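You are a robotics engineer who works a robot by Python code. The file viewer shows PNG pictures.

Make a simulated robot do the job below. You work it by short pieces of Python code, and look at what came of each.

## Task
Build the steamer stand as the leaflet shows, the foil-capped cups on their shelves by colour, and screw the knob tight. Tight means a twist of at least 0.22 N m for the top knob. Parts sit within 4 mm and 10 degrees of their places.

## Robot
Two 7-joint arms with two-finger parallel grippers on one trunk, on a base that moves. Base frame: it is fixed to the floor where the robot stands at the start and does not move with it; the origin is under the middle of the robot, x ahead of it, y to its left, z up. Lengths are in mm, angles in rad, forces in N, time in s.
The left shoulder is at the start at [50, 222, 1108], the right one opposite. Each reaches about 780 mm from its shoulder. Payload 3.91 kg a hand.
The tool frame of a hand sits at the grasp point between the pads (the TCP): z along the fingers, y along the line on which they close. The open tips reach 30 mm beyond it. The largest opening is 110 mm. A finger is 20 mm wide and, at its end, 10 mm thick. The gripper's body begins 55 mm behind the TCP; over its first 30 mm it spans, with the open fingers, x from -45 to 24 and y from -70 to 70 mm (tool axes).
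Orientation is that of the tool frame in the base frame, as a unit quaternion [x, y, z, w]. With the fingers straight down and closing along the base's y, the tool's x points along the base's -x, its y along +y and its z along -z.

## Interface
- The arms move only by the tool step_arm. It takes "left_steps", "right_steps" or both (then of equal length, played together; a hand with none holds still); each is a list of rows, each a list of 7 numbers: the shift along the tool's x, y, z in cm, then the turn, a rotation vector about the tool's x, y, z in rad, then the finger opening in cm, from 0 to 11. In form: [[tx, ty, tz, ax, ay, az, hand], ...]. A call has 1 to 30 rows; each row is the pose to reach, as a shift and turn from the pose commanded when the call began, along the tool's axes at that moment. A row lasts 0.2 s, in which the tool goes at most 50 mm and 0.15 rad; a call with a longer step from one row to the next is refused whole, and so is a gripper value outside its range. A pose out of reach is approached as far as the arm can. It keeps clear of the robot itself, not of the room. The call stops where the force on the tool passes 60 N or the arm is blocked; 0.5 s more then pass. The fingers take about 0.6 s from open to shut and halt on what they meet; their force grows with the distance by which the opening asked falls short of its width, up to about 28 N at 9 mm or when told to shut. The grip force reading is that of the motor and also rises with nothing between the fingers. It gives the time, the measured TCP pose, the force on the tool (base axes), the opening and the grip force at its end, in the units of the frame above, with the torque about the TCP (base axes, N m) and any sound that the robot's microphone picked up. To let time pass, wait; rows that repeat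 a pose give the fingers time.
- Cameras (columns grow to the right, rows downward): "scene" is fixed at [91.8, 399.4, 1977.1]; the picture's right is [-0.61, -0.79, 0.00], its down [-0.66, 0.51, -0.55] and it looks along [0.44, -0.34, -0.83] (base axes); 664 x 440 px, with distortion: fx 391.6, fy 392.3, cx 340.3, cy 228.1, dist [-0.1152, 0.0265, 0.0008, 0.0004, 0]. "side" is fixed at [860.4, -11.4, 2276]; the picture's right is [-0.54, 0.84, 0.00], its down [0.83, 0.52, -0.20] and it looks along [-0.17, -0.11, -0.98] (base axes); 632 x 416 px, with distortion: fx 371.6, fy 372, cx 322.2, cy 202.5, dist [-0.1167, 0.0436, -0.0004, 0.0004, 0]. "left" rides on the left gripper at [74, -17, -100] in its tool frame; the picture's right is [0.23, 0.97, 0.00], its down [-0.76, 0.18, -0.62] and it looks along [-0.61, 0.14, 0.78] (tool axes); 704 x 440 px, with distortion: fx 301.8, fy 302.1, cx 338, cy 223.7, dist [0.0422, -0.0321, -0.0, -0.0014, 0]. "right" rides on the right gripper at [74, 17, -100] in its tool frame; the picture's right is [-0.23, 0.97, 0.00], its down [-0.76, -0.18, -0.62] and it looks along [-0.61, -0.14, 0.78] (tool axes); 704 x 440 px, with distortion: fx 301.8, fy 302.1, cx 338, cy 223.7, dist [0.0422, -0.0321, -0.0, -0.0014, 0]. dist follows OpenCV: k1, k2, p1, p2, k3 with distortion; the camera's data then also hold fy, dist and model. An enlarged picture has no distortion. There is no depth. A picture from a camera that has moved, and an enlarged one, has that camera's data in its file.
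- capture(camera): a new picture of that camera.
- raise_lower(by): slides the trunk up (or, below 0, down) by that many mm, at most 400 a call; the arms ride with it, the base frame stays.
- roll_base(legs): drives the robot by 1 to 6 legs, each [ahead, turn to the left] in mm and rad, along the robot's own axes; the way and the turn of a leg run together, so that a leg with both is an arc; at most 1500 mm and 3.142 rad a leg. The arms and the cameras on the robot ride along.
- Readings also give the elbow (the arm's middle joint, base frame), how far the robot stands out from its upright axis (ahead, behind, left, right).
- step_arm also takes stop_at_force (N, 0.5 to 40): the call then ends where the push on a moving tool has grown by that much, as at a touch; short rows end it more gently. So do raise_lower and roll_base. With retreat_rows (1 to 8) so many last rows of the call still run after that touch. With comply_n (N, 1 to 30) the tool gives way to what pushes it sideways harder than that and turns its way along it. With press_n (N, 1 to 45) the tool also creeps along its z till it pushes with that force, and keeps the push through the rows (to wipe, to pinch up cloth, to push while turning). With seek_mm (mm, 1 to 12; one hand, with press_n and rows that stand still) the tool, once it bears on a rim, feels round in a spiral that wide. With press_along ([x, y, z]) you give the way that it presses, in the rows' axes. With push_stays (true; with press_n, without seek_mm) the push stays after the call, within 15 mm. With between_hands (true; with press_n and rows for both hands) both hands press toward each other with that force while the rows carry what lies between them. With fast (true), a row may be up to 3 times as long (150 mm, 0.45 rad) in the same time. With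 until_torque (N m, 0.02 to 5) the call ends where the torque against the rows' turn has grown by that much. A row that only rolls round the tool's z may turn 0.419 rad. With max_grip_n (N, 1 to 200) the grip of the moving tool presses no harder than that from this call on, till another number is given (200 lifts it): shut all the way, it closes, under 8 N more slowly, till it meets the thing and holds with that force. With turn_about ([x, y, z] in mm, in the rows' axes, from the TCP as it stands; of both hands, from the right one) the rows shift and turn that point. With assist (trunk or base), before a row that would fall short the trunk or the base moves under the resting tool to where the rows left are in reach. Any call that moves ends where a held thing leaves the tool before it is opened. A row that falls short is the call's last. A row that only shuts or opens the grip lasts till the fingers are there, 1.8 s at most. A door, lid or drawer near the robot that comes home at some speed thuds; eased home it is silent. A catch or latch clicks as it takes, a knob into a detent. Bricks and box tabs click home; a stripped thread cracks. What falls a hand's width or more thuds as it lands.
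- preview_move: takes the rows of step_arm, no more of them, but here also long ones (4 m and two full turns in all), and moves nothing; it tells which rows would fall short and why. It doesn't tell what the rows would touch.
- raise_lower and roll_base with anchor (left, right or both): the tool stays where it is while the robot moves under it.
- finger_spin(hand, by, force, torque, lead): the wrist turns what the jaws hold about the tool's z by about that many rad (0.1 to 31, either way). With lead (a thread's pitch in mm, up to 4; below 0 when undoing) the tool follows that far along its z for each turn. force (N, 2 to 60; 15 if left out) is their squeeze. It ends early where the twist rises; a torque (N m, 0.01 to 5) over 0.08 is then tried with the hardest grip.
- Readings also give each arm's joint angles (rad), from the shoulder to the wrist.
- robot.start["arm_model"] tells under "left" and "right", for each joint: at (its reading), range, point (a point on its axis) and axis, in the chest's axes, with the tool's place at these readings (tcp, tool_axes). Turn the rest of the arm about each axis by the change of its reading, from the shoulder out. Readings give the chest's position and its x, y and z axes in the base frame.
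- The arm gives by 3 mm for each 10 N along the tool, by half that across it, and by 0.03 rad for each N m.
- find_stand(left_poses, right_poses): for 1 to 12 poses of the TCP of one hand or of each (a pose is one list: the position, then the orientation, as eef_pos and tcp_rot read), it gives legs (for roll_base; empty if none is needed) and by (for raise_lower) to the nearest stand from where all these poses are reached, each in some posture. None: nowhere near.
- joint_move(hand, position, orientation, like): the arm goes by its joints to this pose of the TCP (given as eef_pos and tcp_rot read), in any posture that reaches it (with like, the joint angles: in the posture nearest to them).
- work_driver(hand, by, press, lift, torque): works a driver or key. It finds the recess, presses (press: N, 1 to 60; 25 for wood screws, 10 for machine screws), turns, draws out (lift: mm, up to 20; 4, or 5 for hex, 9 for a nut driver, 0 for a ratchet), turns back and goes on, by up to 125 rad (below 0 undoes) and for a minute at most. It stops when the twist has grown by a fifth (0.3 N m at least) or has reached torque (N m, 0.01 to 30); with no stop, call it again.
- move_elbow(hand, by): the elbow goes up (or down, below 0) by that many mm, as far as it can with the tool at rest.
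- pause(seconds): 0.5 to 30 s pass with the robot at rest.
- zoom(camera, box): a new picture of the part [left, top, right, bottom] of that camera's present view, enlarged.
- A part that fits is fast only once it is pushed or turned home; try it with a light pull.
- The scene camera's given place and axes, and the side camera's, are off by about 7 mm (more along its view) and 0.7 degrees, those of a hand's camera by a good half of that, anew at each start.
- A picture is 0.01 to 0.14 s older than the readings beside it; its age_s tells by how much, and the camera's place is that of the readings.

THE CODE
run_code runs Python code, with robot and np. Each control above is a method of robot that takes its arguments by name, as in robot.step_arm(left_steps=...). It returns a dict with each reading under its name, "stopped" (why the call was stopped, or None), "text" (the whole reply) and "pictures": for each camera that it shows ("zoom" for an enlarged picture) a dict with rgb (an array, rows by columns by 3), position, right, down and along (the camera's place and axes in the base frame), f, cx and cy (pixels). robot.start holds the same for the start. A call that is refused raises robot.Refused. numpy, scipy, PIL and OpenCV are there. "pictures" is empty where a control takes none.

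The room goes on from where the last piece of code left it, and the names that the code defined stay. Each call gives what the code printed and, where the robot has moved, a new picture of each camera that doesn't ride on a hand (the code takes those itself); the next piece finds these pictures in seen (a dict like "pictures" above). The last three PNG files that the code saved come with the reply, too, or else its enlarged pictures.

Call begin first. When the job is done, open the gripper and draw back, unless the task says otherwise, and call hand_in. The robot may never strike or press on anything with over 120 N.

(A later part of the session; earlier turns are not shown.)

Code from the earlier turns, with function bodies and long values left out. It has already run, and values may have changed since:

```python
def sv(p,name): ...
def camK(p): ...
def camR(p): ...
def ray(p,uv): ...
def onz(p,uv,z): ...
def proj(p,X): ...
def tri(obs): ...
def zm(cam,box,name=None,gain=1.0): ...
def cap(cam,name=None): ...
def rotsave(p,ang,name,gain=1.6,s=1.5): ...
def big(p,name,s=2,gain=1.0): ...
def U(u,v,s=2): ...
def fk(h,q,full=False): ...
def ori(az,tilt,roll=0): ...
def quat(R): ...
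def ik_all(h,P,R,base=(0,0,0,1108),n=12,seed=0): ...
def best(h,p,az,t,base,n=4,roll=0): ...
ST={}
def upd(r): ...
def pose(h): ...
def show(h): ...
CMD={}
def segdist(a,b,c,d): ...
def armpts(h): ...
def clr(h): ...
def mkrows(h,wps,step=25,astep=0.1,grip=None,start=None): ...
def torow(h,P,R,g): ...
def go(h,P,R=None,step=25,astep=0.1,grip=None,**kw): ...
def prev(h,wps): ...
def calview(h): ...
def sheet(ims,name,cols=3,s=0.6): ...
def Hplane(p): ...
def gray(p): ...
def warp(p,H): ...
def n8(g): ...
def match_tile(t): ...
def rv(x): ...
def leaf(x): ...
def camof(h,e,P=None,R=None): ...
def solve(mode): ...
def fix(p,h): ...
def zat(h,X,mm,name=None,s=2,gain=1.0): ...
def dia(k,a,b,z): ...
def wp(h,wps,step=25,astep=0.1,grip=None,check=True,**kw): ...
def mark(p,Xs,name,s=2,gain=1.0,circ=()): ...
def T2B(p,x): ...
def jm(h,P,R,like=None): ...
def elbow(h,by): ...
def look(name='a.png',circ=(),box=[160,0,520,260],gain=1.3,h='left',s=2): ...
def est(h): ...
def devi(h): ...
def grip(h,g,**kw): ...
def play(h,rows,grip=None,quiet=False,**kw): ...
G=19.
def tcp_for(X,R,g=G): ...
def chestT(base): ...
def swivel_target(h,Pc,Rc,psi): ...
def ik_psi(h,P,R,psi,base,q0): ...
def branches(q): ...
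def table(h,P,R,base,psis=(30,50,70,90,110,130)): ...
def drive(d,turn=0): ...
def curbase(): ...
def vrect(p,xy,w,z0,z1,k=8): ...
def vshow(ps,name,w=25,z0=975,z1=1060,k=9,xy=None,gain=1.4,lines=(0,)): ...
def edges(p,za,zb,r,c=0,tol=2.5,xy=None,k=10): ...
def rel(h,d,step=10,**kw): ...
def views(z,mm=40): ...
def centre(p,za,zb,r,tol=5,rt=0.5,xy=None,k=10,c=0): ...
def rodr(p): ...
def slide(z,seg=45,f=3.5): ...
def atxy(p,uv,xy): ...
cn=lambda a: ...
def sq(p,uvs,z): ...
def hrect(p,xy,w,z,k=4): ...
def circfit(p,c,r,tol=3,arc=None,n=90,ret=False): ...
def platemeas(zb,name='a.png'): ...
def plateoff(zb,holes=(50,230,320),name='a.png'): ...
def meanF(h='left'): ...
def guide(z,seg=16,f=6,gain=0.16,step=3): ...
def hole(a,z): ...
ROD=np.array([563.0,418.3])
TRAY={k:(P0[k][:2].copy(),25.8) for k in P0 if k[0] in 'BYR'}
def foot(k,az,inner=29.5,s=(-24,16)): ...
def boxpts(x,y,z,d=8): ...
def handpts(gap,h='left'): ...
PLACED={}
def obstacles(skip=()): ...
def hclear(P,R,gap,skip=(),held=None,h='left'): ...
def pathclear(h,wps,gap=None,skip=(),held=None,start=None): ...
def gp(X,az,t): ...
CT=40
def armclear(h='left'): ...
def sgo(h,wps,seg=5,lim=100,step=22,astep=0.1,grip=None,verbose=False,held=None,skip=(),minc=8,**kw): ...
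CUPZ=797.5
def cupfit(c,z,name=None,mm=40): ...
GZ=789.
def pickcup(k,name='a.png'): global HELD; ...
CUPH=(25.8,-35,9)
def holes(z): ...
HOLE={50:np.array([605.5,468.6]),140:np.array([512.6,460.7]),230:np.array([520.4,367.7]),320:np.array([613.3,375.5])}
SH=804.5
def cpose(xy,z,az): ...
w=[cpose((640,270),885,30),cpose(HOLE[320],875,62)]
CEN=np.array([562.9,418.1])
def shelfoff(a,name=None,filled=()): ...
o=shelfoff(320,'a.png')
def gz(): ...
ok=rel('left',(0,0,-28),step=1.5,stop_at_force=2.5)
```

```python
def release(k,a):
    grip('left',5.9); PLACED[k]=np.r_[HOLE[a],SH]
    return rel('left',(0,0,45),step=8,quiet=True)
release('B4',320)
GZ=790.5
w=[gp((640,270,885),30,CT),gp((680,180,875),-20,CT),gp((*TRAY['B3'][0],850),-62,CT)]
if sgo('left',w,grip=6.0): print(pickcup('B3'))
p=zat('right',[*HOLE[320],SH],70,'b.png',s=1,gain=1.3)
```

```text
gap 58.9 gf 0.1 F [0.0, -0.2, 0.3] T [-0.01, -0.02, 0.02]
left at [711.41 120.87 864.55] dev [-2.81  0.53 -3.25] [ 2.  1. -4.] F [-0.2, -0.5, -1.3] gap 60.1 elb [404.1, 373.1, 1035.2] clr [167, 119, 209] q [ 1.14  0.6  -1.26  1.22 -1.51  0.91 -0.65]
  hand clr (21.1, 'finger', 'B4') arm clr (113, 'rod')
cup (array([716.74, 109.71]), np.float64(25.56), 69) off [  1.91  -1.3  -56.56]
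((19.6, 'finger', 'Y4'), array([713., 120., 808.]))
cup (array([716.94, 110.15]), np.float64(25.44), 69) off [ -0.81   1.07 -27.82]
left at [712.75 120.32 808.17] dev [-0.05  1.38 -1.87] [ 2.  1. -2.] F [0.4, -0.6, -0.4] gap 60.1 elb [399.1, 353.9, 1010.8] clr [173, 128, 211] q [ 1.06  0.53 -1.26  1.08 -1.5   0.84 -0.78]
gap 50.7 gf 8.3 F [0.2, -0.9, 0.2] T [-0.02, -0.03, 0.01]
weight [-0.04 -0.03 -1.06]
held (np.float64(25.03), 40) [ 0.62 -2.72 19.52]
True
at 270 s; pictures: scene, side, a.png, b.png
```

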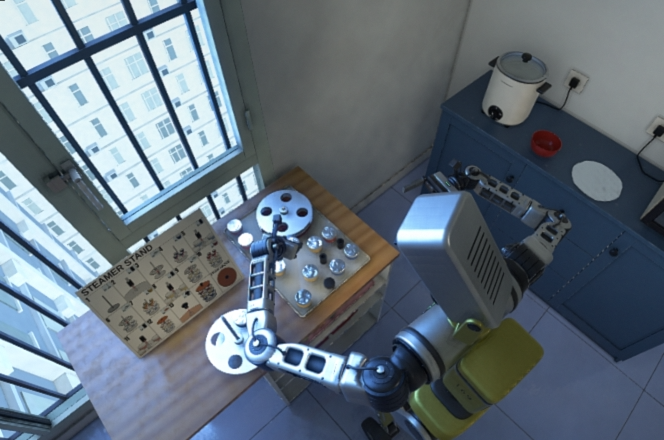

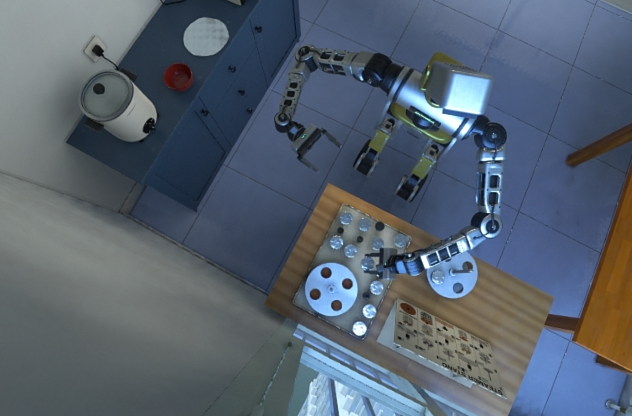

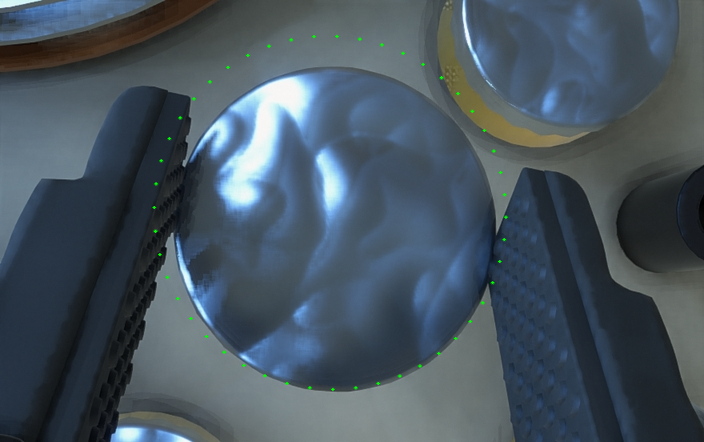

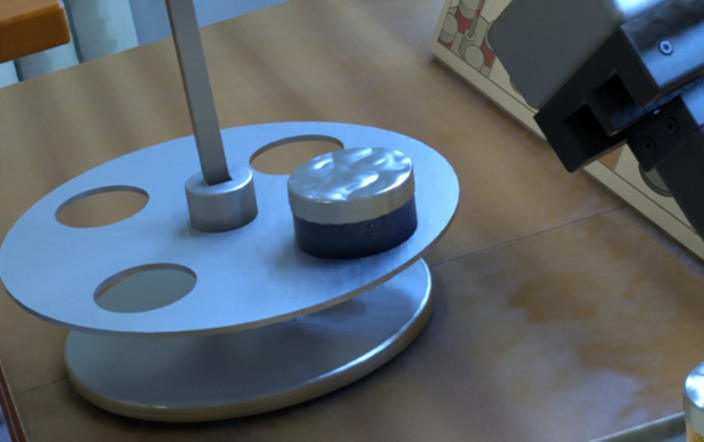

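```python
pl=fix(cap('left'),'left'); g=T2B(pl,[0,0,G]); print(g,ST['left_finger_gap'],ST['left_grasp_force'],ST['left_contact_force'])
p=zat('right',g-[0,0,15],45); p2=zat('scene',g-[0,0,15],45); vshow([p,p2],'b.png',w=45,z0=g[2]-70,z1=g[2]+30,k=6,xy=g[:2],lines=(-22,0,22))
p=zat('left',g,50)
for dz in (8,4,0,-4,-8): print(dz,circfit(p,g+[0,0,dz],25.6,tol=3))
```

```text
[717.64 109.55 861.66] 50.2 8.2 [-0.2, 0.1, -1.2]
8 (array([717.79, 108.61]), np.float64(25.22), 45)
4 (array([720.15, 110.11]), np.float64(25.12), 47)
0 (array([719.64, 109.45]), np.float64(25.56), 50)
-4 (array([718.48, 110.07]), np.float64(25.05), 72)
-8 (array([718.02, 109.37]), np.float64(25.53), 89)
at 270 s; pictures: b.png
```

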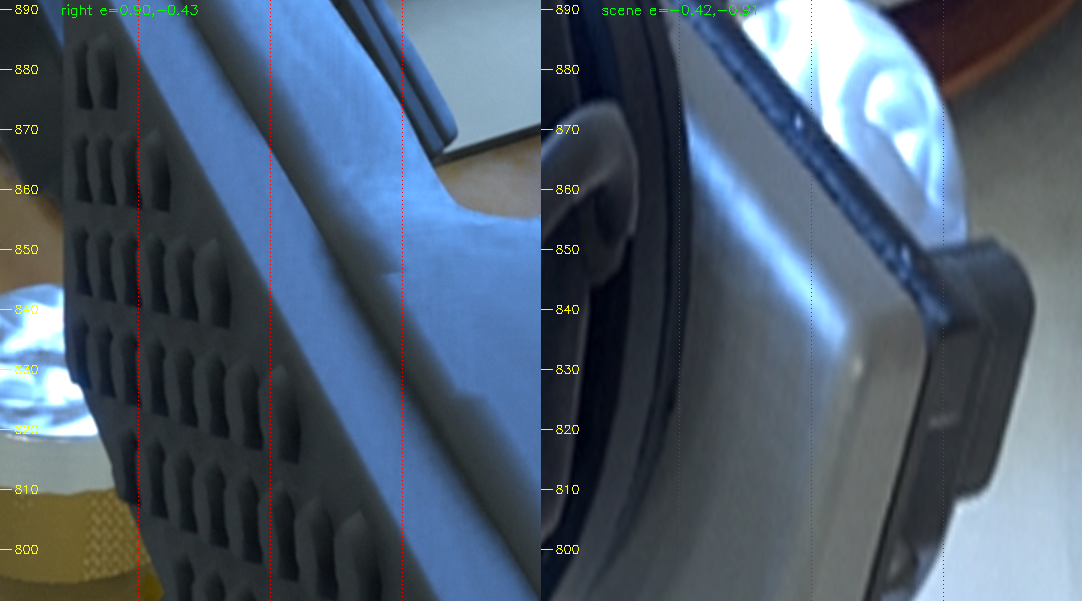

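```python
def heldtop(p=None):
    pl=fix(cap('left'),'left'); g=T2B(pl,[0,0,G]); p=zat('left',g,50); g=T2B(p,[0,0,G])
    rs=[(circfit(p,g+[0,0,dz],25.6,tol=3),dz) for dz in (-12,-9,-6,-3,0,3,6,9,12)]
    f,dz=max(rs,key=lambda a:a[0][2]-20*abs(a[0][1]-25.6))
    dist=p['position'][2]-(g[2]+dz); dz=dz+dist*(1-25.6/f[1])
    f=circfit(p,g+[0,0,dz],25.6,tol=3)
    return dz,f,p,g
ok=rel('left',(0,0,-45),step=5,stop_at_force=3)
dz,f,p,g=heldtop(); print(dz,f,g)
ok=rel('left',(0,0,-20),step=1.5,stop_at_force=2)
dz,f,p,g=heldtop(); print(dz,f,g,g[2]+dz); mark(p,[],'a.png',s=1,circ=[((*f[0],g[2]+dz),f[1])]);
```

```text
left at [712.75 120.32 833.17] dev [ 0.25  1.78 -3.37] [ 4.  1. -1.] F [1.2, 0.4, -0.3] gap 50.2 elb [405.0, 362.1, 1024.7] clr [168, 123, 211] q [ 1.11  0.57 -1.29  1.14 -1.49  0.85 -0.72]
-9.922149219488034 (array([718.85, 110.16]), np.float64(25.59), 86) [718.63 110.92 815.63]
touch in row 9 at [712.07 120.83 820.84] cmd [712.75 120.32 820.84] F [0.1, 0.6, 0.7] T [-0.01, 0.03, -0.02] []
-10.03813562641349 (array([718.15, 109.49]), np.float64(25.59), 90) [717.79 110.1  806.25] 796.2090928626127
at 275 s; pictures: scene, side, a.png
```

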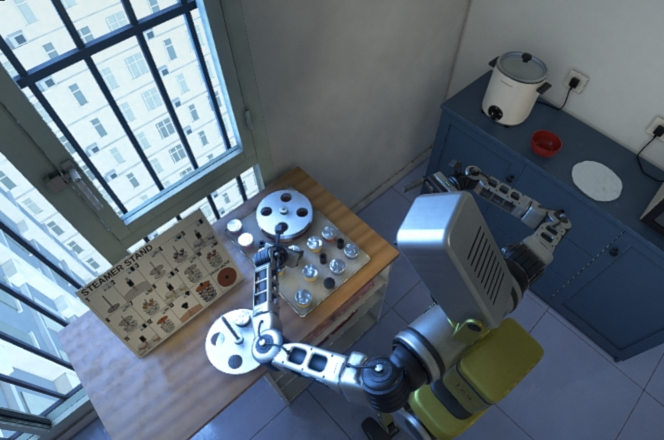

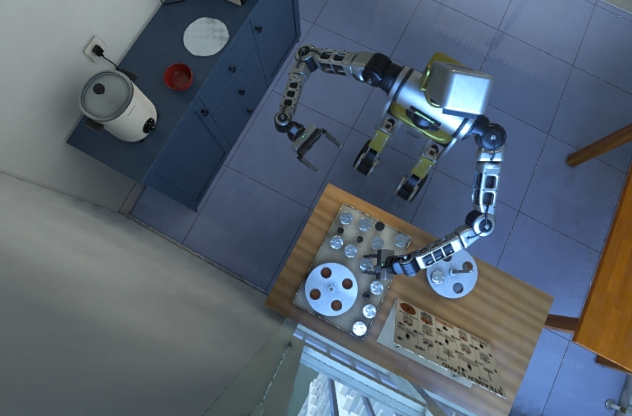

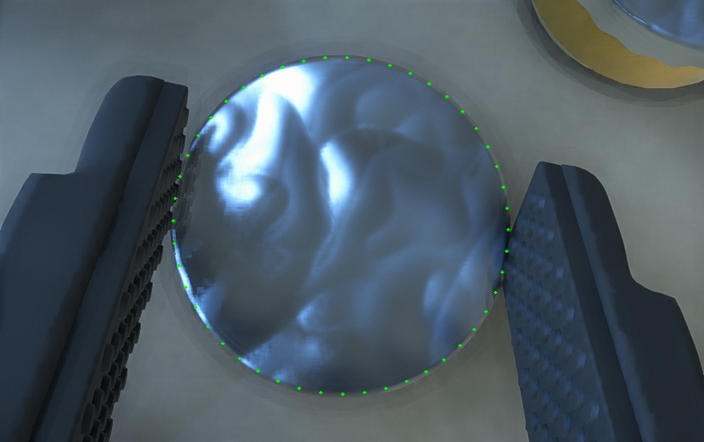

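```python
grip('left',6.0)
rel('left',(0.3,-0.5,-(g[2]-GZ)),step=4,stop_at_force=4)
dz,f,p,g=heldtop(); print('open',dz,f,g)
grip('left',0,max_grip_n=18); print(meanF(),ST['left_finger_gap'],ST['left_grasp_force'])
dz,f,p,g=heldtop(); print('shut',dz,f,g)
for i in range(3):
    rel('left',(0,0,3),step=1.5,quiet=True); Fm=meanF(); dz,f,p,g=heldtop(); print(round(dz,1),f,g,Fm,ST['left_finger_gap'],ST['left_grasp_force'])
```

```text
gap 60.3 gf 0.1 F [0.0, 0.3, 0.5] T [-0.05, 0.0, -0.02]
left at [713.05 119.82 805.1 ] dev [-0.75  1.68  0.2 ] [ 4.  1. -1.] F [0.7, 0.1, -0.3] gap 60.3 elb [402.8, 355.0, 1013.4] clr [171, 128, 211] q [ 1.07  0.54 -1.29  1.09 -1.48  0.82 -0.77]
open 5.63915759178254 (array([718.47, 109.8 ]), np.float64(25.58), 86) [717.89 110.48 790.8 ]
gap 50.1 gf 15.5 F [0.0, -0.4, 0.3] T [0.0, -0.01, 0.0]
[ 0.38 -0.26 -0.37] 50.0 15.3
shut 5.742469197406748 (array([718.4, 109.8]), np.float64(25.58), 86) [717.99 110.49 790.81]
5.8 (array([718.14, 107.31]), np.float64(25.59), 87) [717.72 107.98 794.17] [-0.09 -0.43 -0.74] 50.0 15.4
5.9 (array([719.21, 108.65]), np.float64(25.59), 87) [718.79 109.32 795.92] [-0.21  0.49 -0.91] 50.0 15.6
5.7 (array([718.15, 108.78]), np.float64(25.61), 84) [717.84 109.62 798.44] [ 0.3   0.1  -1.06] 50.0 16.1
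at 282 s; pictures: scene, side, 555_zoom.png, 560_zoom.png, 565_zoom.png
```

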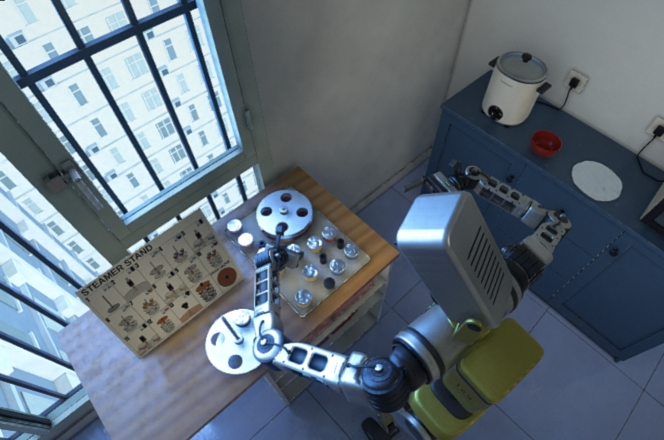

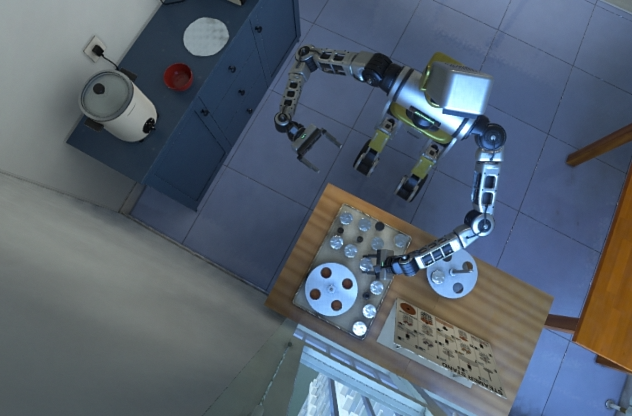

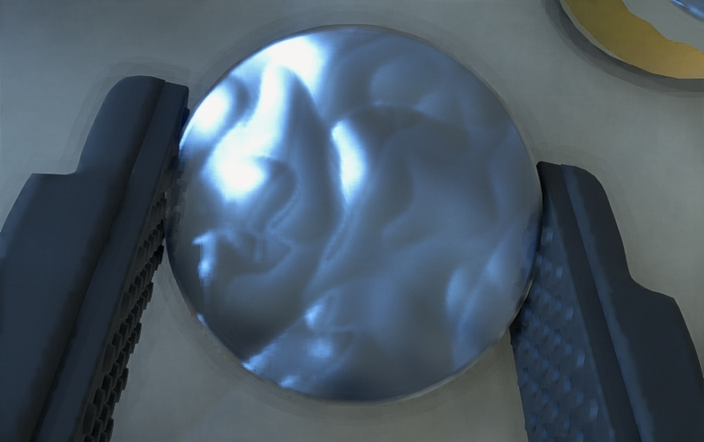

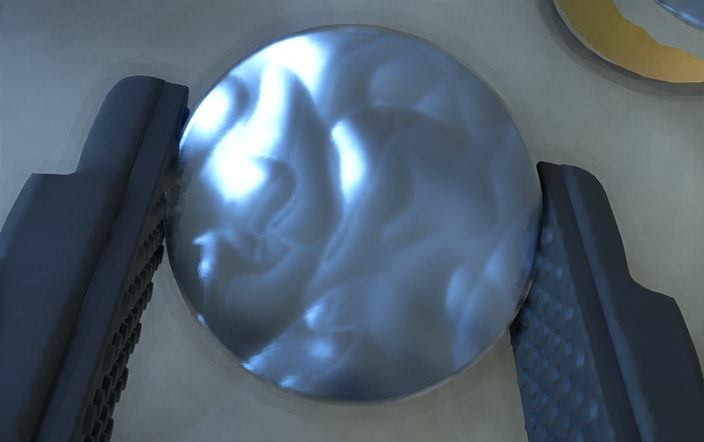

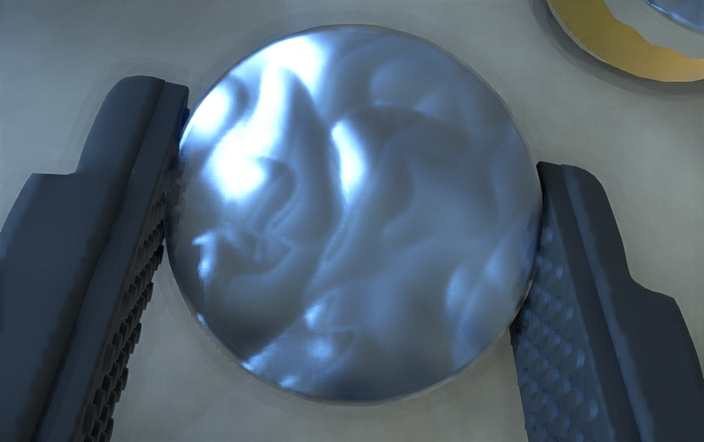

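```python
def setheld(name=None):
    global HELD,HTOP
    dz,f,p,g=heldtop(); HELD=p['R'].T@(np.r_[f[0],g[2]]-p['P']); HTOP=dz
    print('held top',round(dz,1),f[1:],HELD)
    if name: mark(p,[],name,s=1,circ=[((*f[0],g[2]+dz),f[1])])
    return 2.5<dz<10 and f[2]>55
def pickcup(k,name='a.png'):
    p,f=cupfit(TRAY[k][0],CUPZ,mm=45); off=np.r_[f[0],GZ]-T2B(p,[0,0,G])
    if np.linalg.norm(f[0]-TRAY[k][0])>3.5 or f[2]<35: print('unsure',f); mark(p,[],name,s=1,circ=[((*f[0],CUPZ),f[1])]); return False
    tgt=CMD['left'][0]+off; R=CMD['left'][1]
    pc=pathclear('left',[(tgt,R)],skip=(k,)); print('pick clr',pc[0])
    if pc[0][0]<3: return False
    if not go('left',tgt+[0,0,28],step=12,quiet=True): return False
    p,f=cupfit(TRAY[k][0],CUPZ,mm=45); off=np.r_[f[0],GZ]-T2B(p,[0,0,G]); print('cup',f,'off',off)
    if np.linalg.norm(off[:2])>3.5: print('unsure'); return False
    if not go('left',CMD['left'][0]+off*[.7,.7,1],step=5,stop_at_force=4): return False
    grip('left',0,max_grip_n=20); meanF()
    if not 45<ST['left_finger_gap']<53: print('bad grip'); return False
    if not rel('left',(0,0,8),step=2,quiet=True): return False
    if not setheld(name): print('slip?'); return False
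    rel('left',(0,0,60),step=10,quiet=True); del TRAY[k]
    return setheld(name)
rel('left',(0,0,60),step=10,quiet=True); print(setheld('a.png'))
def route(a):
    z=SH+80
    if a==50: return [((600,230),z,-35),((490,330),z,-25),((470,420),z,-30),((520,505),z,-50),(HOLE[50],z-10,-65)]
    if a==140: return [((600,230),z,-35),((490,330),z,-25),((470,420),z,-35),(HOLE[140],z-10,-40)]
    if a==230: return [((590,230),z,-20),(HOLE[230],z-10,5)]
    if a==320: return [((640,200),z,-10),((640,270),z,30),(HOLE[320],z-10,62)]
def carry(a,**kw): return sgo('left',[cpose(*x) for x in route(a)],held=CUPH,seg=5,**kw)
def tohole(a,name='b.png',filled=()):
    az=route(a)[-1][2]
    if not sgo('left',[cpose(HOLE[a],SH+50-HTOP,az)],step=10,held=(20.5,HTOP-44,9),minc=3): return None
    return shelfoff(a,name,filled)
if carry(50,verbose=True) and setheld(): o=tohole(50,filled=(320,))
```

```text
held top 7.0 (np.float64(25.6), 82) [ 0.3  -0.14 19.25]
True
left at [635.89 193.13 889.69] dev [-1.79 -0.33  0.41] [ 1. -1. -3.] F [-0.4, -0.5, -1.3] gap 50.0 elb [325.6, 467.1, 1065.1] clr [244, 119, 140] q [ 1.12  1.01 -1.32  1.78 -1.8   0.79 -0.05]
left at [557.86 265.14 899.05] dev [-0.76  1.46 -0.95] [ 4. -4. -4.] F [-1.3, 0.0, -1.6] gap 50.0 elb [232.6, 511.0, 1103.5] clr [352, 142, 131] q [ 1.01  1.39 -1.3   2.12 -1.99  0.7   0.29]
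left at [478.52 335.2  899.05] dev [-1.72  0.7   2.55] [ 2.  6. -1.] F [-0.4, 1.1, -0.7] gap 50.0 elb [135.7, 518.0, 1164.8] clr [435, 201, 119] q [ 0.91  1.78 -1.36  2.3  -1.98  0.48  0.3 ]
left at [459.02 426.18 899.05] dev [-1.02  1.02  1.55] [-2. -1. -4.] F [0.2, 0.1, -1.3] gap 50.0 elb [97.8, 511.1, 1178.6] clr [452, 225, 106] q [ 1.01  1.93 -1.48  2.06 -1.08  0.48 -0.76]
left at [511.79 514.56 899.05] dev [-1.79  1.44  1.05] [-4. -1. -1.] F [-0.5, 0.3, -1.4] gap 50.0 elb [173.7, 521.0, 1131.2] clr [410, 233, 109] q [ 1.17  1.63 -1.49  1.37 -0.74  1.05 -1.44]
left at [600.05 479.96 889.05] dev [ 0.65 -1.56  1.05] [-2. -2.  2.] F [0.1, -0.7, -1.0] gap 50.0 elb [283.4, 495.2, 1101.8] clr [302, 168, 70] q [ 1.25  1.22 -1.48  0.95 -0.81  1.29 -1.6 ]
  hand clr (19.6, 'finger', 'rod') arm clr (114, 'rod')
held top 7.3 (np.float64(25.61), 85) [ 0.23 -0.08 19.2 ]
left at [600.14 479.91 861.78] dev [-0.34 -0.11  0.82] [-2. -2.  2.] F [-1.6, 0.7, -1.2] gap 50.0 elb [291.9, 489.1, 1090.9] clr [291, 165, 71] q [ 1.18  1.18 -1.47  0.88 -0.78  1.26 -1.67]
  hand clr (6.0, 'held', 'shelf1') arm clr (159, 'rod')
[('rim', [-0.33, 1.47], np.float64(101.61), 101), (140, [-1.16, -0.04], np.float64(22.35), 51), (230, [0.57, -0.57], np.float64(21.68), 62)] shelf shift [0.25 0.15] -> move [-0.09  0.22] gz 847.7
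at 293 s; pictures: scene, side, a.png, b.png
```

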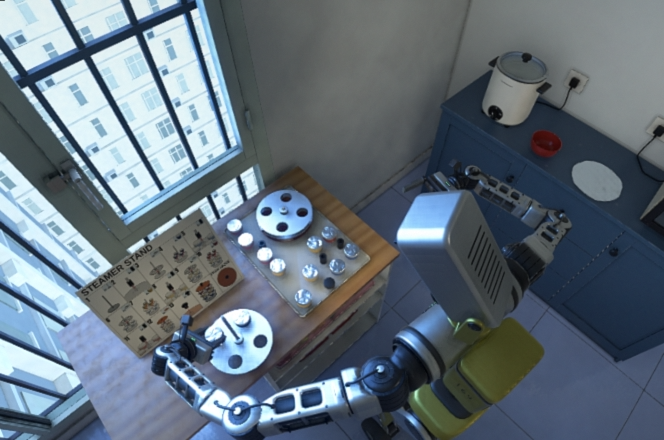

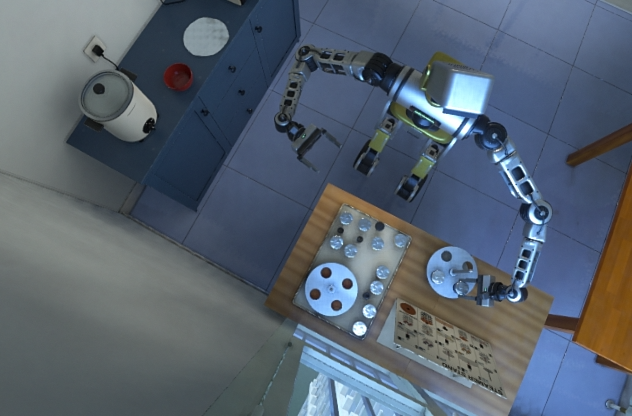

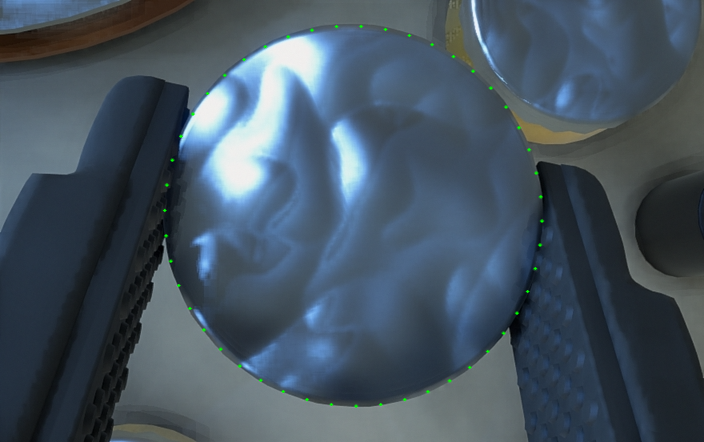

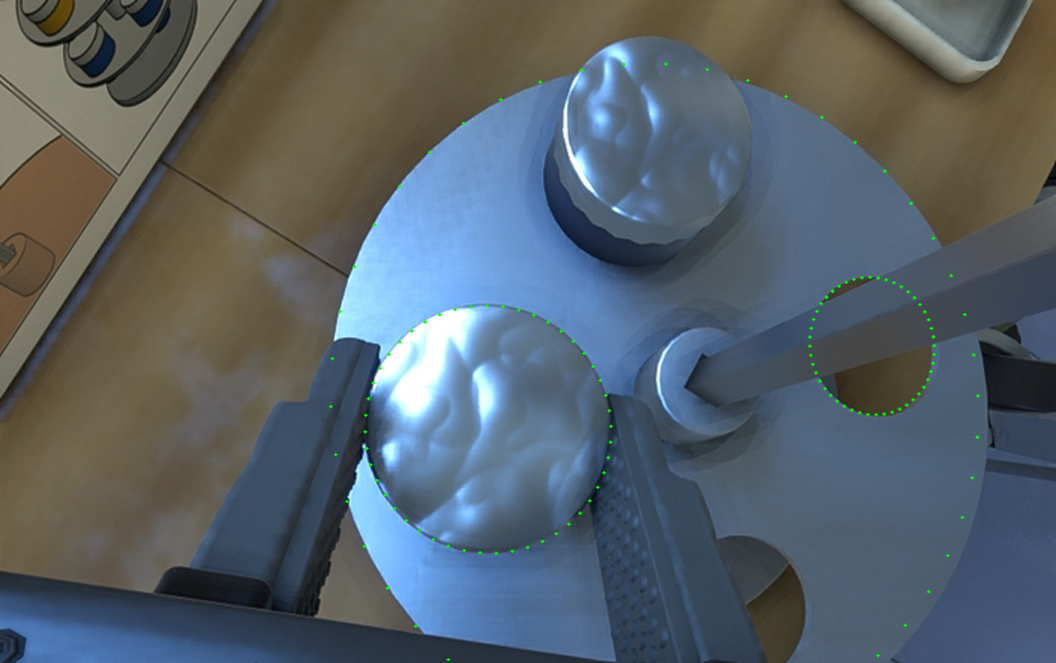

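```python
def seat(o):
    rel('left',(o[0]*.8,o[1]*.8,-1.5),quiet=True)
    ok=rel('left',(0,0,-(gz()-SH)+12),step=1.5,stop_at_force=2.5,quiet=True); top=gz()+HTOP-SH
    print('cup top over shelf',round(top,1),meanF()); return top
top=seat(o)
p=zat('right',[*ROD,SH],120,'b.png',s=1.5,gain=1.3)
```

```text
touch in row 18 at [599.07 480.87 837.88] cmd [600.07 480.08 837.88] F [0.0, 0.8, 1.2] T [0.02, 0.03, 0.02] []
cup top over shelf 26.1 [0.36 0.09 0.16]
at 298 s; pictures: scene, side, b.png
```

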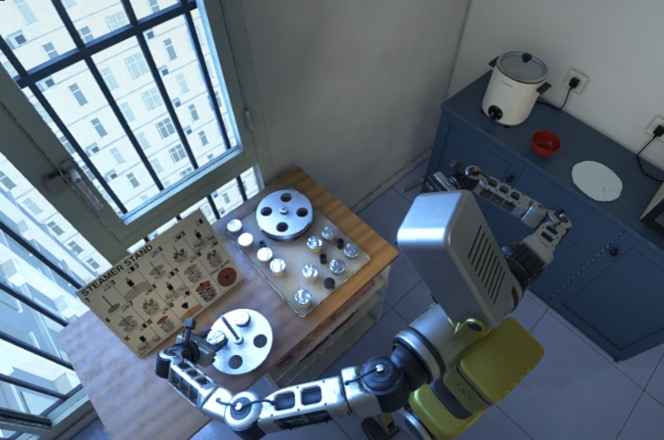

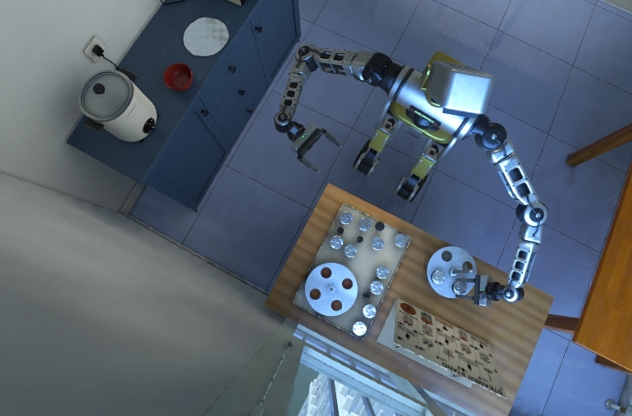

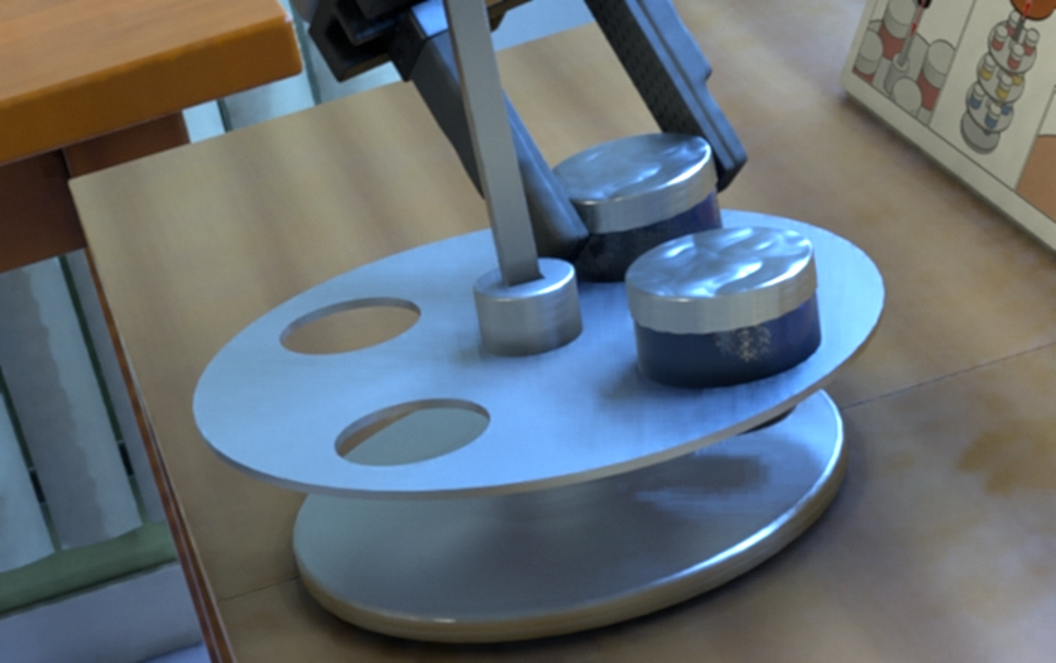

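```python
def back(a,k,az,z=850):
    w=[gp((*xy,zz),aa,CT) for xy,zz,aa in route(a)[::-1][1:]]
    w+=[gp((*TRAY[k][0],max(z,min(SH+80,900))),az,CT),gp((*TRAY[k][0],z),az,CT)]
    return sgo('left',w,grip=6.0)
release('B3',50)
ok=back(50,'B2',-38) and pickcup('B2')
if ok and carry(140) and setheld(): o=tohole(140,filled=(320,50))
```

```text
gap 58.9 gf 0.0 F [-0.2, -0.1, -0.2] T [-0.02, -0.05, -0.01]
left at [573.69  29.19 864.55] dev [-0.49  0.81 -0.35] [ 3. -0. -1.] F [-0.9, -0.2, 0.4] gap 58.9 elb [372.6, 376.9, 993.4] clr [192, 190, 324] q [ 0.93  0.61 -1.29  1.98 -2.51  1.1   0.69]
  hand clr (16.4, 'finger', 'rod') arm clr (136, 'rod')
pick clr (11.8, 'finger', 'sp3')
cup (array([583.56,  22.28]), np.float64(25.53), 68) off [  0.16   1.13 -26.62]
left at [574.66  28.98 806.9 ] dev [-0.96  1.72 -1.5 ] [1. 1. 0.] F [0.5, -0.2, 0.6] gap 58.9 elb [361.9, 370.0, 967.8] clr [207, 204, 325] q [ 0.83  0.58 -1.33  1.86 -2.62  0.98  0.68]
gap 50.4 gf 16.5 F [-0.6, -0.2, 0.1] T [0.01, -0.02, -0.01]
held top 7.4 (np.float64(25.59), 82) [-0.92 -0.02 18.23]
held top 8.1 (np.float64(25.59), 79) [-1.08 -0.14 18.1 ]
left at [504.23 467.54 889.06] dev [-2.63  2.86 -0.86] [2. 0. 1.] F [-0.2, 0.2, -0.4] gap 50.4 elb [148.0, 517.6, 1153.6] clr [429, 203, 80] q [ 0.99  1.73 -1.42  1.69 -0.82  0.72 -1.18]
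  hand clr (29.3, 'held', 'hub1') arm clr (128, 'rod')
held top 7.4 (np.float64(25.64), 79) [-0.99 -0.24 18.17]
left at [504.08 467.54 861.68] dev [-1.48  1.66 -1.58] [2. 1. 2.] F [-0.2, -0.6, -1.4] gap 50.4 elb [159.8, 523.2, 1146.0] clr [422, 200, 78] q [ 0.96  1.69 -1.48  1.66 -0.77  0.65 -1.26]
  hand clr (6.0, 'held', 'shelf1') arm clr (193, 'rod')
[('rim', [-1.87, -0.68], np.float64(102.52), 111), (230, [0.25, -1.23], np.float64(22.27), 90)] shelf shift [-0.36 -1.07] -> move [ 0.94 -3.03] gz 845.3
at 326 s; pictures: scene, side, a.png, b.png
```

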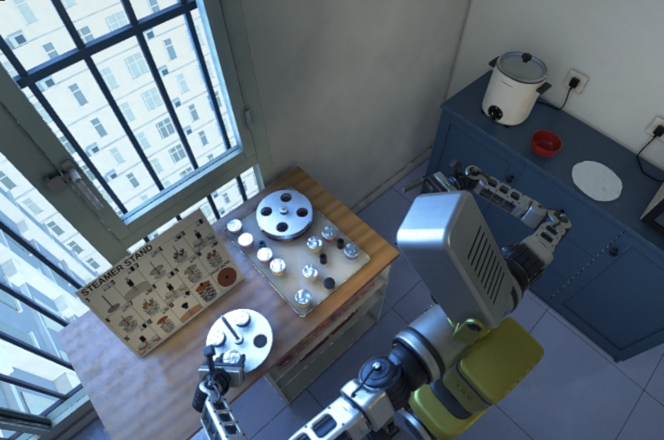

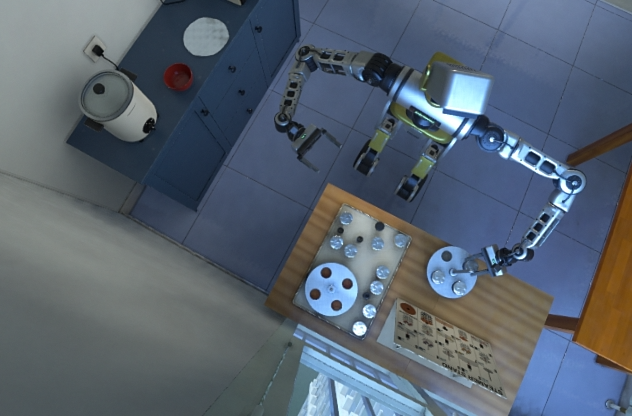

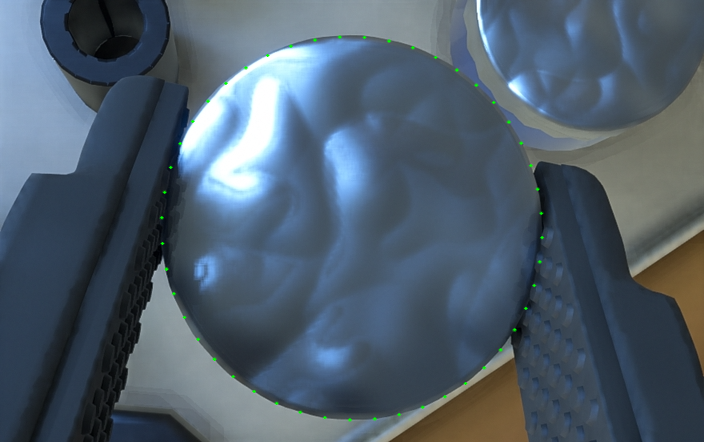

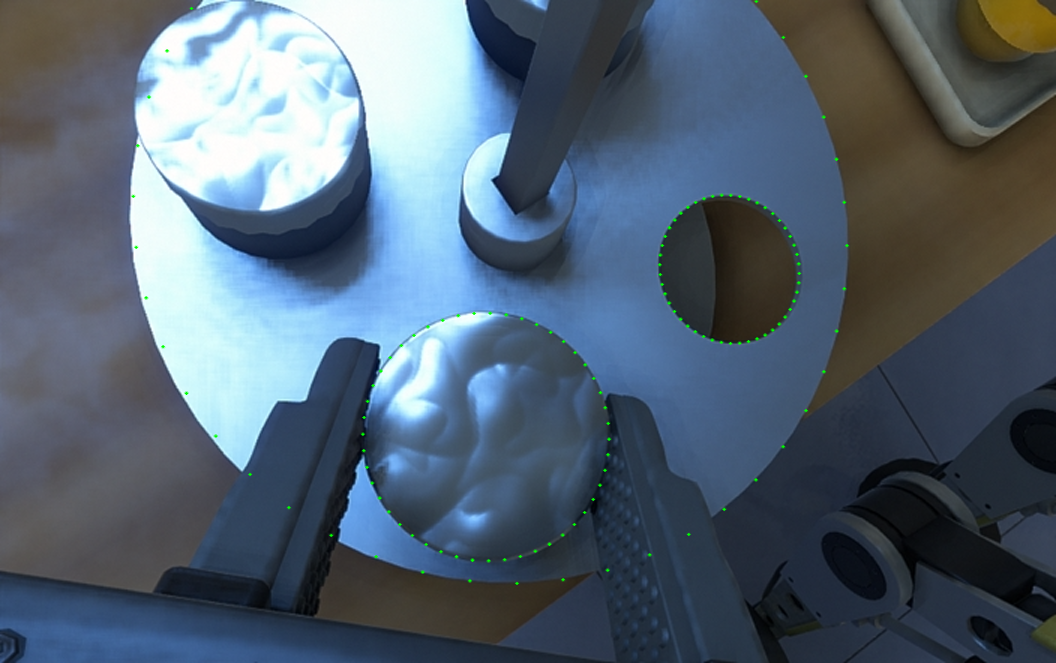

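```python
def hole3d(a,ps,verbose=True):
    obs=[];txt=[]
    for p in ps:
        f=circfit(p,[*HOLE[a],SH],21.9,tol=5 if p['h']=='right' else 4); txt.append((p['h'],(f[0]-HOLE[a]).round(1).tolist(),float(f[1]),f[2]))
        if f[2]>=60 and abs(f[1]-21.9)<0.6: obs.append((p,tuple(proj(p,[*f[0],SH])[0])))
    X=None
    if len(obs)>=2:
        X,e=tri(obs)
        if max(e)>1.3: X=None
    if verbose: print(a,txt,'->',X)
    return X
def fixedviews(): return [zat('side',[*ROD,SH],25),zat('scene',[*ROD,SH],25),zat('right',[*ROD,SH],120)]
ps_=fixedviews(); X=hole3d(230,ps_+[fix(zm('left',[100,0,600,300]),'left')]); X2=hole3d(230,ps_[:2])
d=X[:2]-CEN; print(np.degrees(np.arctan2(d[1],d[0]))+180,np.linalg.norm(d))
big(ps_[0],'a.png',s=1)
```

```text
230 [('side', [-0.9, 0.4], 21.8, 90), ('scene', [0.8, -0.3], 21.55, 90), ('right', [1.3, 5.0], 21.47, 86), ('left', [0.3, -1.2], 22.27, 90)] -> [520.64 367.58 806.63]
230 [('side', [-0.9, 0.4], 21.8, 90), ('scene', [0.8, -0.3], 21.55, 90)] -> [520.16 367.41 807.26]
50.09099592037322 65.86566575941002
at 326 s; pictures: a.png
```

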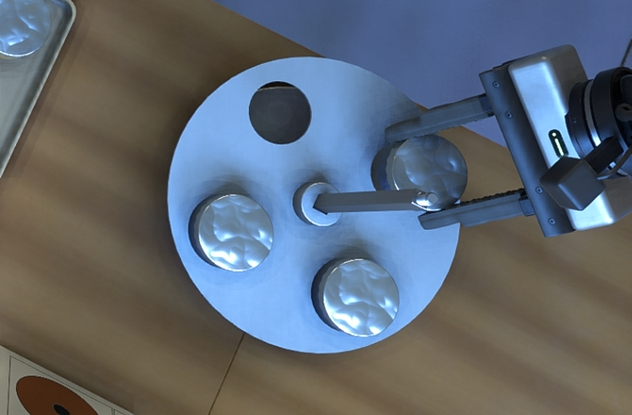

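```python
def aim(a):
    P,R=est('left'); return HOLE[a]-(P+R@HELD)[:2]
o=aim(140); print(o); rel('left',(o[0]*.85,o[1]*.85,-0.5),quiet=True); o=aim(140); print(o)
top=seat(o*.7)
p=zat('right',[*ROD,SH],120,'b.png',s=1,gain=1.3)
```

```text
[ 1.3  -1.96]
[-0.05  0.16]
touch in row 17 at [504.3  466.75 838.45] cmd [505.16 465.96 838.45] F [0.2, -0.7, 0.8] T [-0.02, -0.02, -0.02] []
cup top over shelf 26.7 [-0.35 -0.16  0.35]
at 331 s; pictures: scene, side, b.png
```

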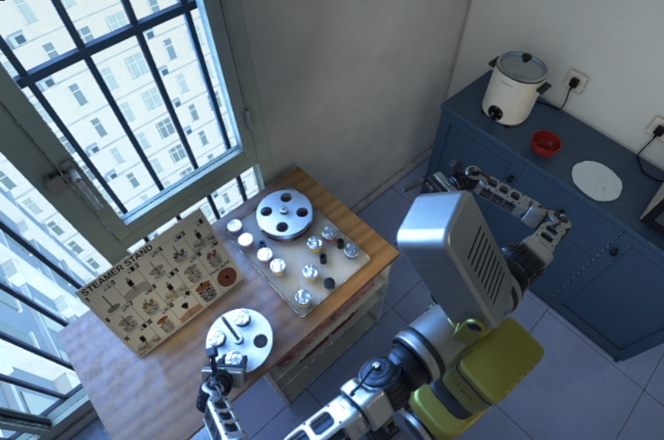

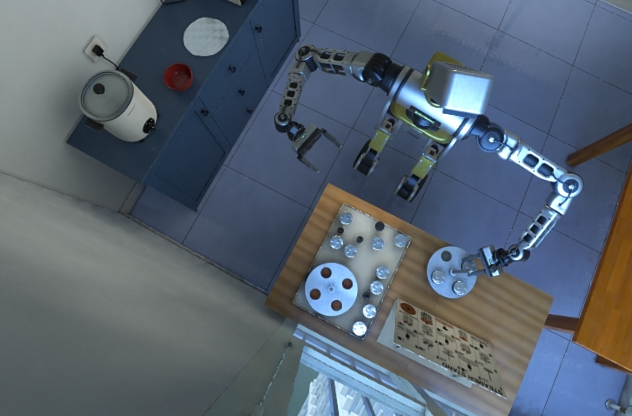

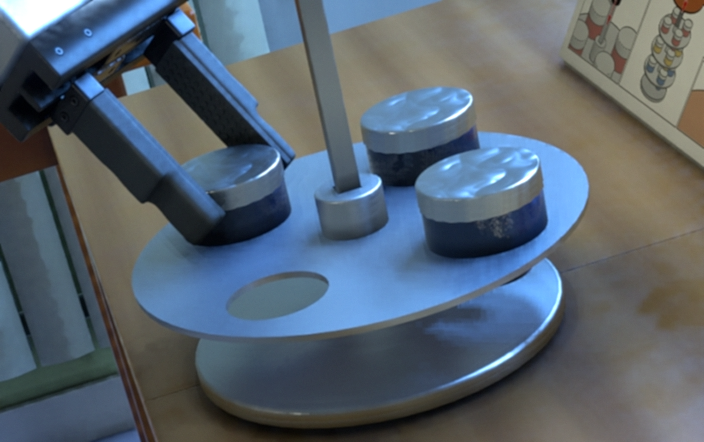

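```python
def updholes(free):
    ps_=fixedviews()[:2]; n=0
    for a in free:
        X=hole3d(a,ps_)
        if X is None:
            f=circfit(ps_[0],[*HOLE[a],SH],21.9,tol=4)
            if f[2]>=70 and np.linalg.norm(f[0]-HOLE[a])>1.5: print('hole',a,'may have moved',f); return False
        elif np.linalg.norm(X[:2]-HOLE[a])<4: HOLE[a]=X[:2].copy()
        else: return False
    return True
def place(k,a):
    if not(carry(a) and setheld()): return False
    az=route(a)[-1][2]
    if not sgo('left',[cpose(HOLE[a],SH+52-HTOP,az)],step=10,held=(20.5,HTOP-44,9),minc=3): return False
    o=aim(a); rel('left',(o[0]*.85,o[1]*.85,-0.5),quiet=True); o2=aim(a); print('aim',o,o2)
    top=seat(o2*.7)
    if not 22<top<30: print('NOT SEATED'); return False
    return release(k,a)
release('B2',140)
ok=back(140,'B1',-28) and pickcup('B1') and updholes([230]) and place('B1',230); print(ok)
p=zat('right',[*ROD,SH],120,'b.png',s=1,gain=1.3)
```

```text
gap 59.0 gf 0.0 F [-0.5, 0.5, 0.4] T [-0.02, -0.01, -0.01]
left at [590.6  -48.95 864.55] dev [-0.1  -0.35 -3.45] [ 2.  1. -5.] F [0.9, -0.2, 0.9] gap 59.0 elb [400.0, 279.8, 960.1] clr [216, 216, 420] q [ 0.9   0.27 -1.24  1.77 -2.71  1.31  0.85]
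  hand clr (23.8, 'finger', 'B2') arm clr (132, 'rod')
pick clr (17.1, 'finger', 'sp1')
cup (array([600.46, -54.15]), np.float64(25.51), 60) off [  1.48  -0.4  -28.4 ]
left at [591.83 -48.52 807.31] dev [-1.43  1.72 -1.41] [ 3.  3. -3.] F [0.8, 0.5, 0.9] gap 59.0 elb [385.5, 279.7, 941.0] clr [226, 226, 418] q [ 0.83  0.27 -1.3   1.67 -2.79  1.17  0.87]
gap 50.2 gf 16.4 F [0.3, -0.3, 0.9] T [0.01, -0.04, 0.02]
held top 7.4 (np.float64(25.59), 80) [-0.17 -0.09 18.86]
held top 7.8 (np.float64(25.63), 85) [-0.12 -0.18 18.9 ]
230 [('side', [-0.3, 0.1], 21.7, 90), ('scene', [1.1, -0.5], 21.65, 90)] -> [520.64 367.23 806.87]
left at [508.65 366.   889.06] dev [-2.35 -2.4  -1.86] [ 1.  2. -4.] F [0.1, 1.1, -1.4] gap 50.2 elb [175.8, 522.9, 1141.6] clr [410, 190, 78] q [ 0.54  1.64 -1.    2.3  -2.55  0.82  1.22]
  hand clr (26.9, 'finger', 'rod') arm clr (169, 'rod')
held top 6.9 (np.float64(25.68), 78) [-0.18 -0.1  18.85]
left at [508.72 366.09 864.14] dev [-1.82 -0.49 -2.54] [ 2.  2. -6.] F [-0.5, -0.4, -0.3] gap 50.2 elb [180.8, 520.7, 1129.3] clr [404, 189, 77] q [ 0.5   1.6  -1.03  2.26 -2.65  0.79  1.27]
  hand clr (8.0, 'held', 'shelf1') arm clr (182, 'rod')
aim [1.64 0.86] [-0.64 -0.57]
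touch in row 18 at [509.22 367.43 838.58] cmd [509.75 366.51 838.58] F [0.2, 0.8, 0.4] T [0.05, -0.01, -0.02] []
cup top over shelf 26.4 [0.03 0.27 0.54]
gap 59.3 gf 0.0 F [0.3, -0.2, 0.0] T [0.03, 0.01, -0.02]
True
at 363 s; pictures: scene, side, a.png, b.png
```

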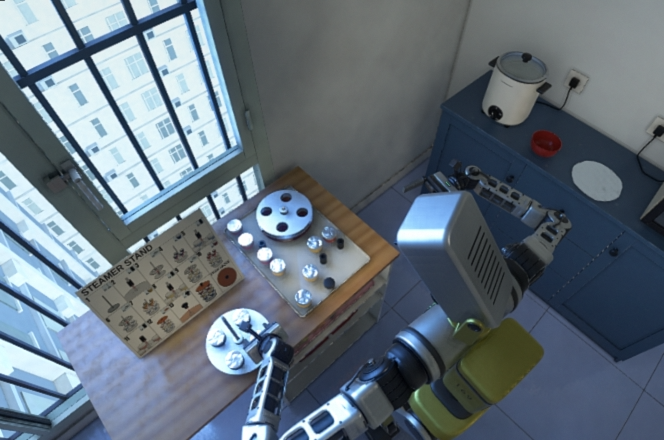

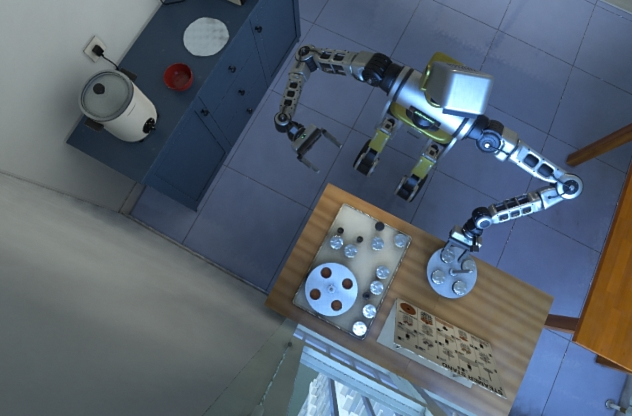

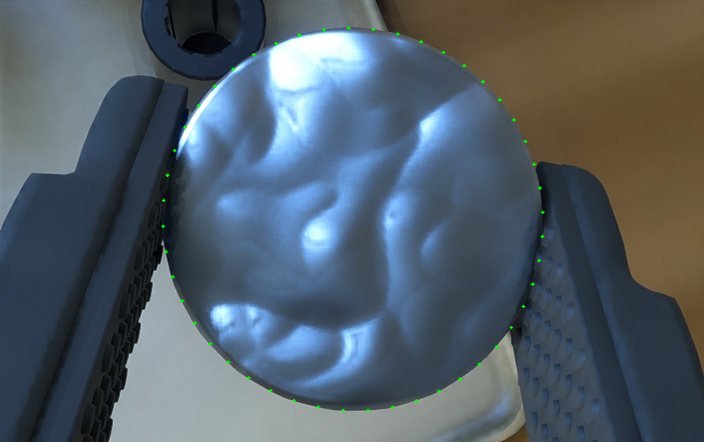

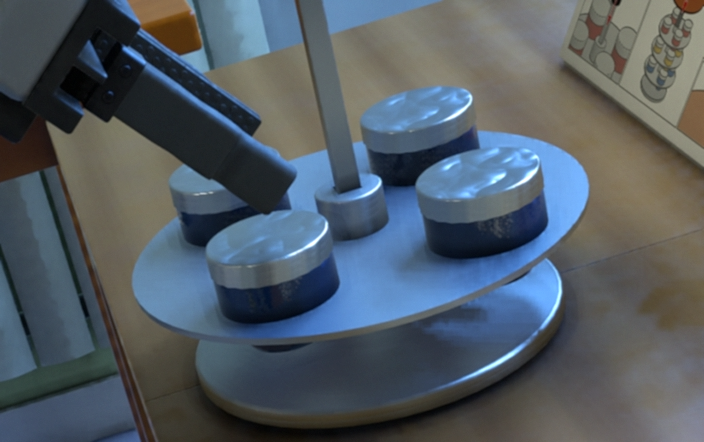

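```python
SPG=776.5
for k in('sp1','sp3'):
    print(k,[(az,hclear(*gp((*TRAY[k][0],SPG),az,55),38,skip=(k,))) for az in range(-50,31,10)])
sgo('left',[gp((560,270,900),-15,45)])
elbow('left',-120)
```

```text
sp1 [(-50, (-7.1, 'finger', 'R1')), (-40, (-5.7, 'finger', 'R1')), (-30, (-2.1, 'finger', 'R1')), (-20, (2.7, 'finger', 'R1')), (-10, (7.0, 'finger', 'R1')), (0, (10.5, 'finger', 'R1')), (10, (12.0, 'finger', 'table')), (20, (12.0, 'finger', 'table')), (30, (9.2, 'finger', 'R1'))]
sp3 [(-50, (-6.0, 'body', 'Y2')), (-40, (-8.3, 'body', 'knob')), (-30, (-8.3, 'body', 'knob')), (-20, (-8.3, 'body', 'knob')), (-10, (-8.3, 'body', 'knob')), (0, (2.7, 'body', 'knob')), (10, (10.5, 'body', 'knob')), (20, (10.5, 'body', 'knob')), (30, (8.1, 'finger', 'Y1'))]
left at [547.02 273.48 913.44] dev [ 0.38 -0.28  1.26] [ 5.  3. -1.] F [-0.3, 0.0, -1.1] gap 59.3 elb [217.9, 511.8, 1087.3] clr [365, 186, 144] q [ 0.62  1.4  -0.91  2.29 -2.43  0.85  0.84]
  hand clr (24.3, 'finger', 'rod') arm clr (181, 'rod')
elbow None [188.7, 474.4, 978.3] [376, 186, 144] [ 0.01  1.01 -0.12  2.29 -2.4   1.15  0.45] [0.28 0.52 0.16]
at 366 s; pictures: scene, side
```

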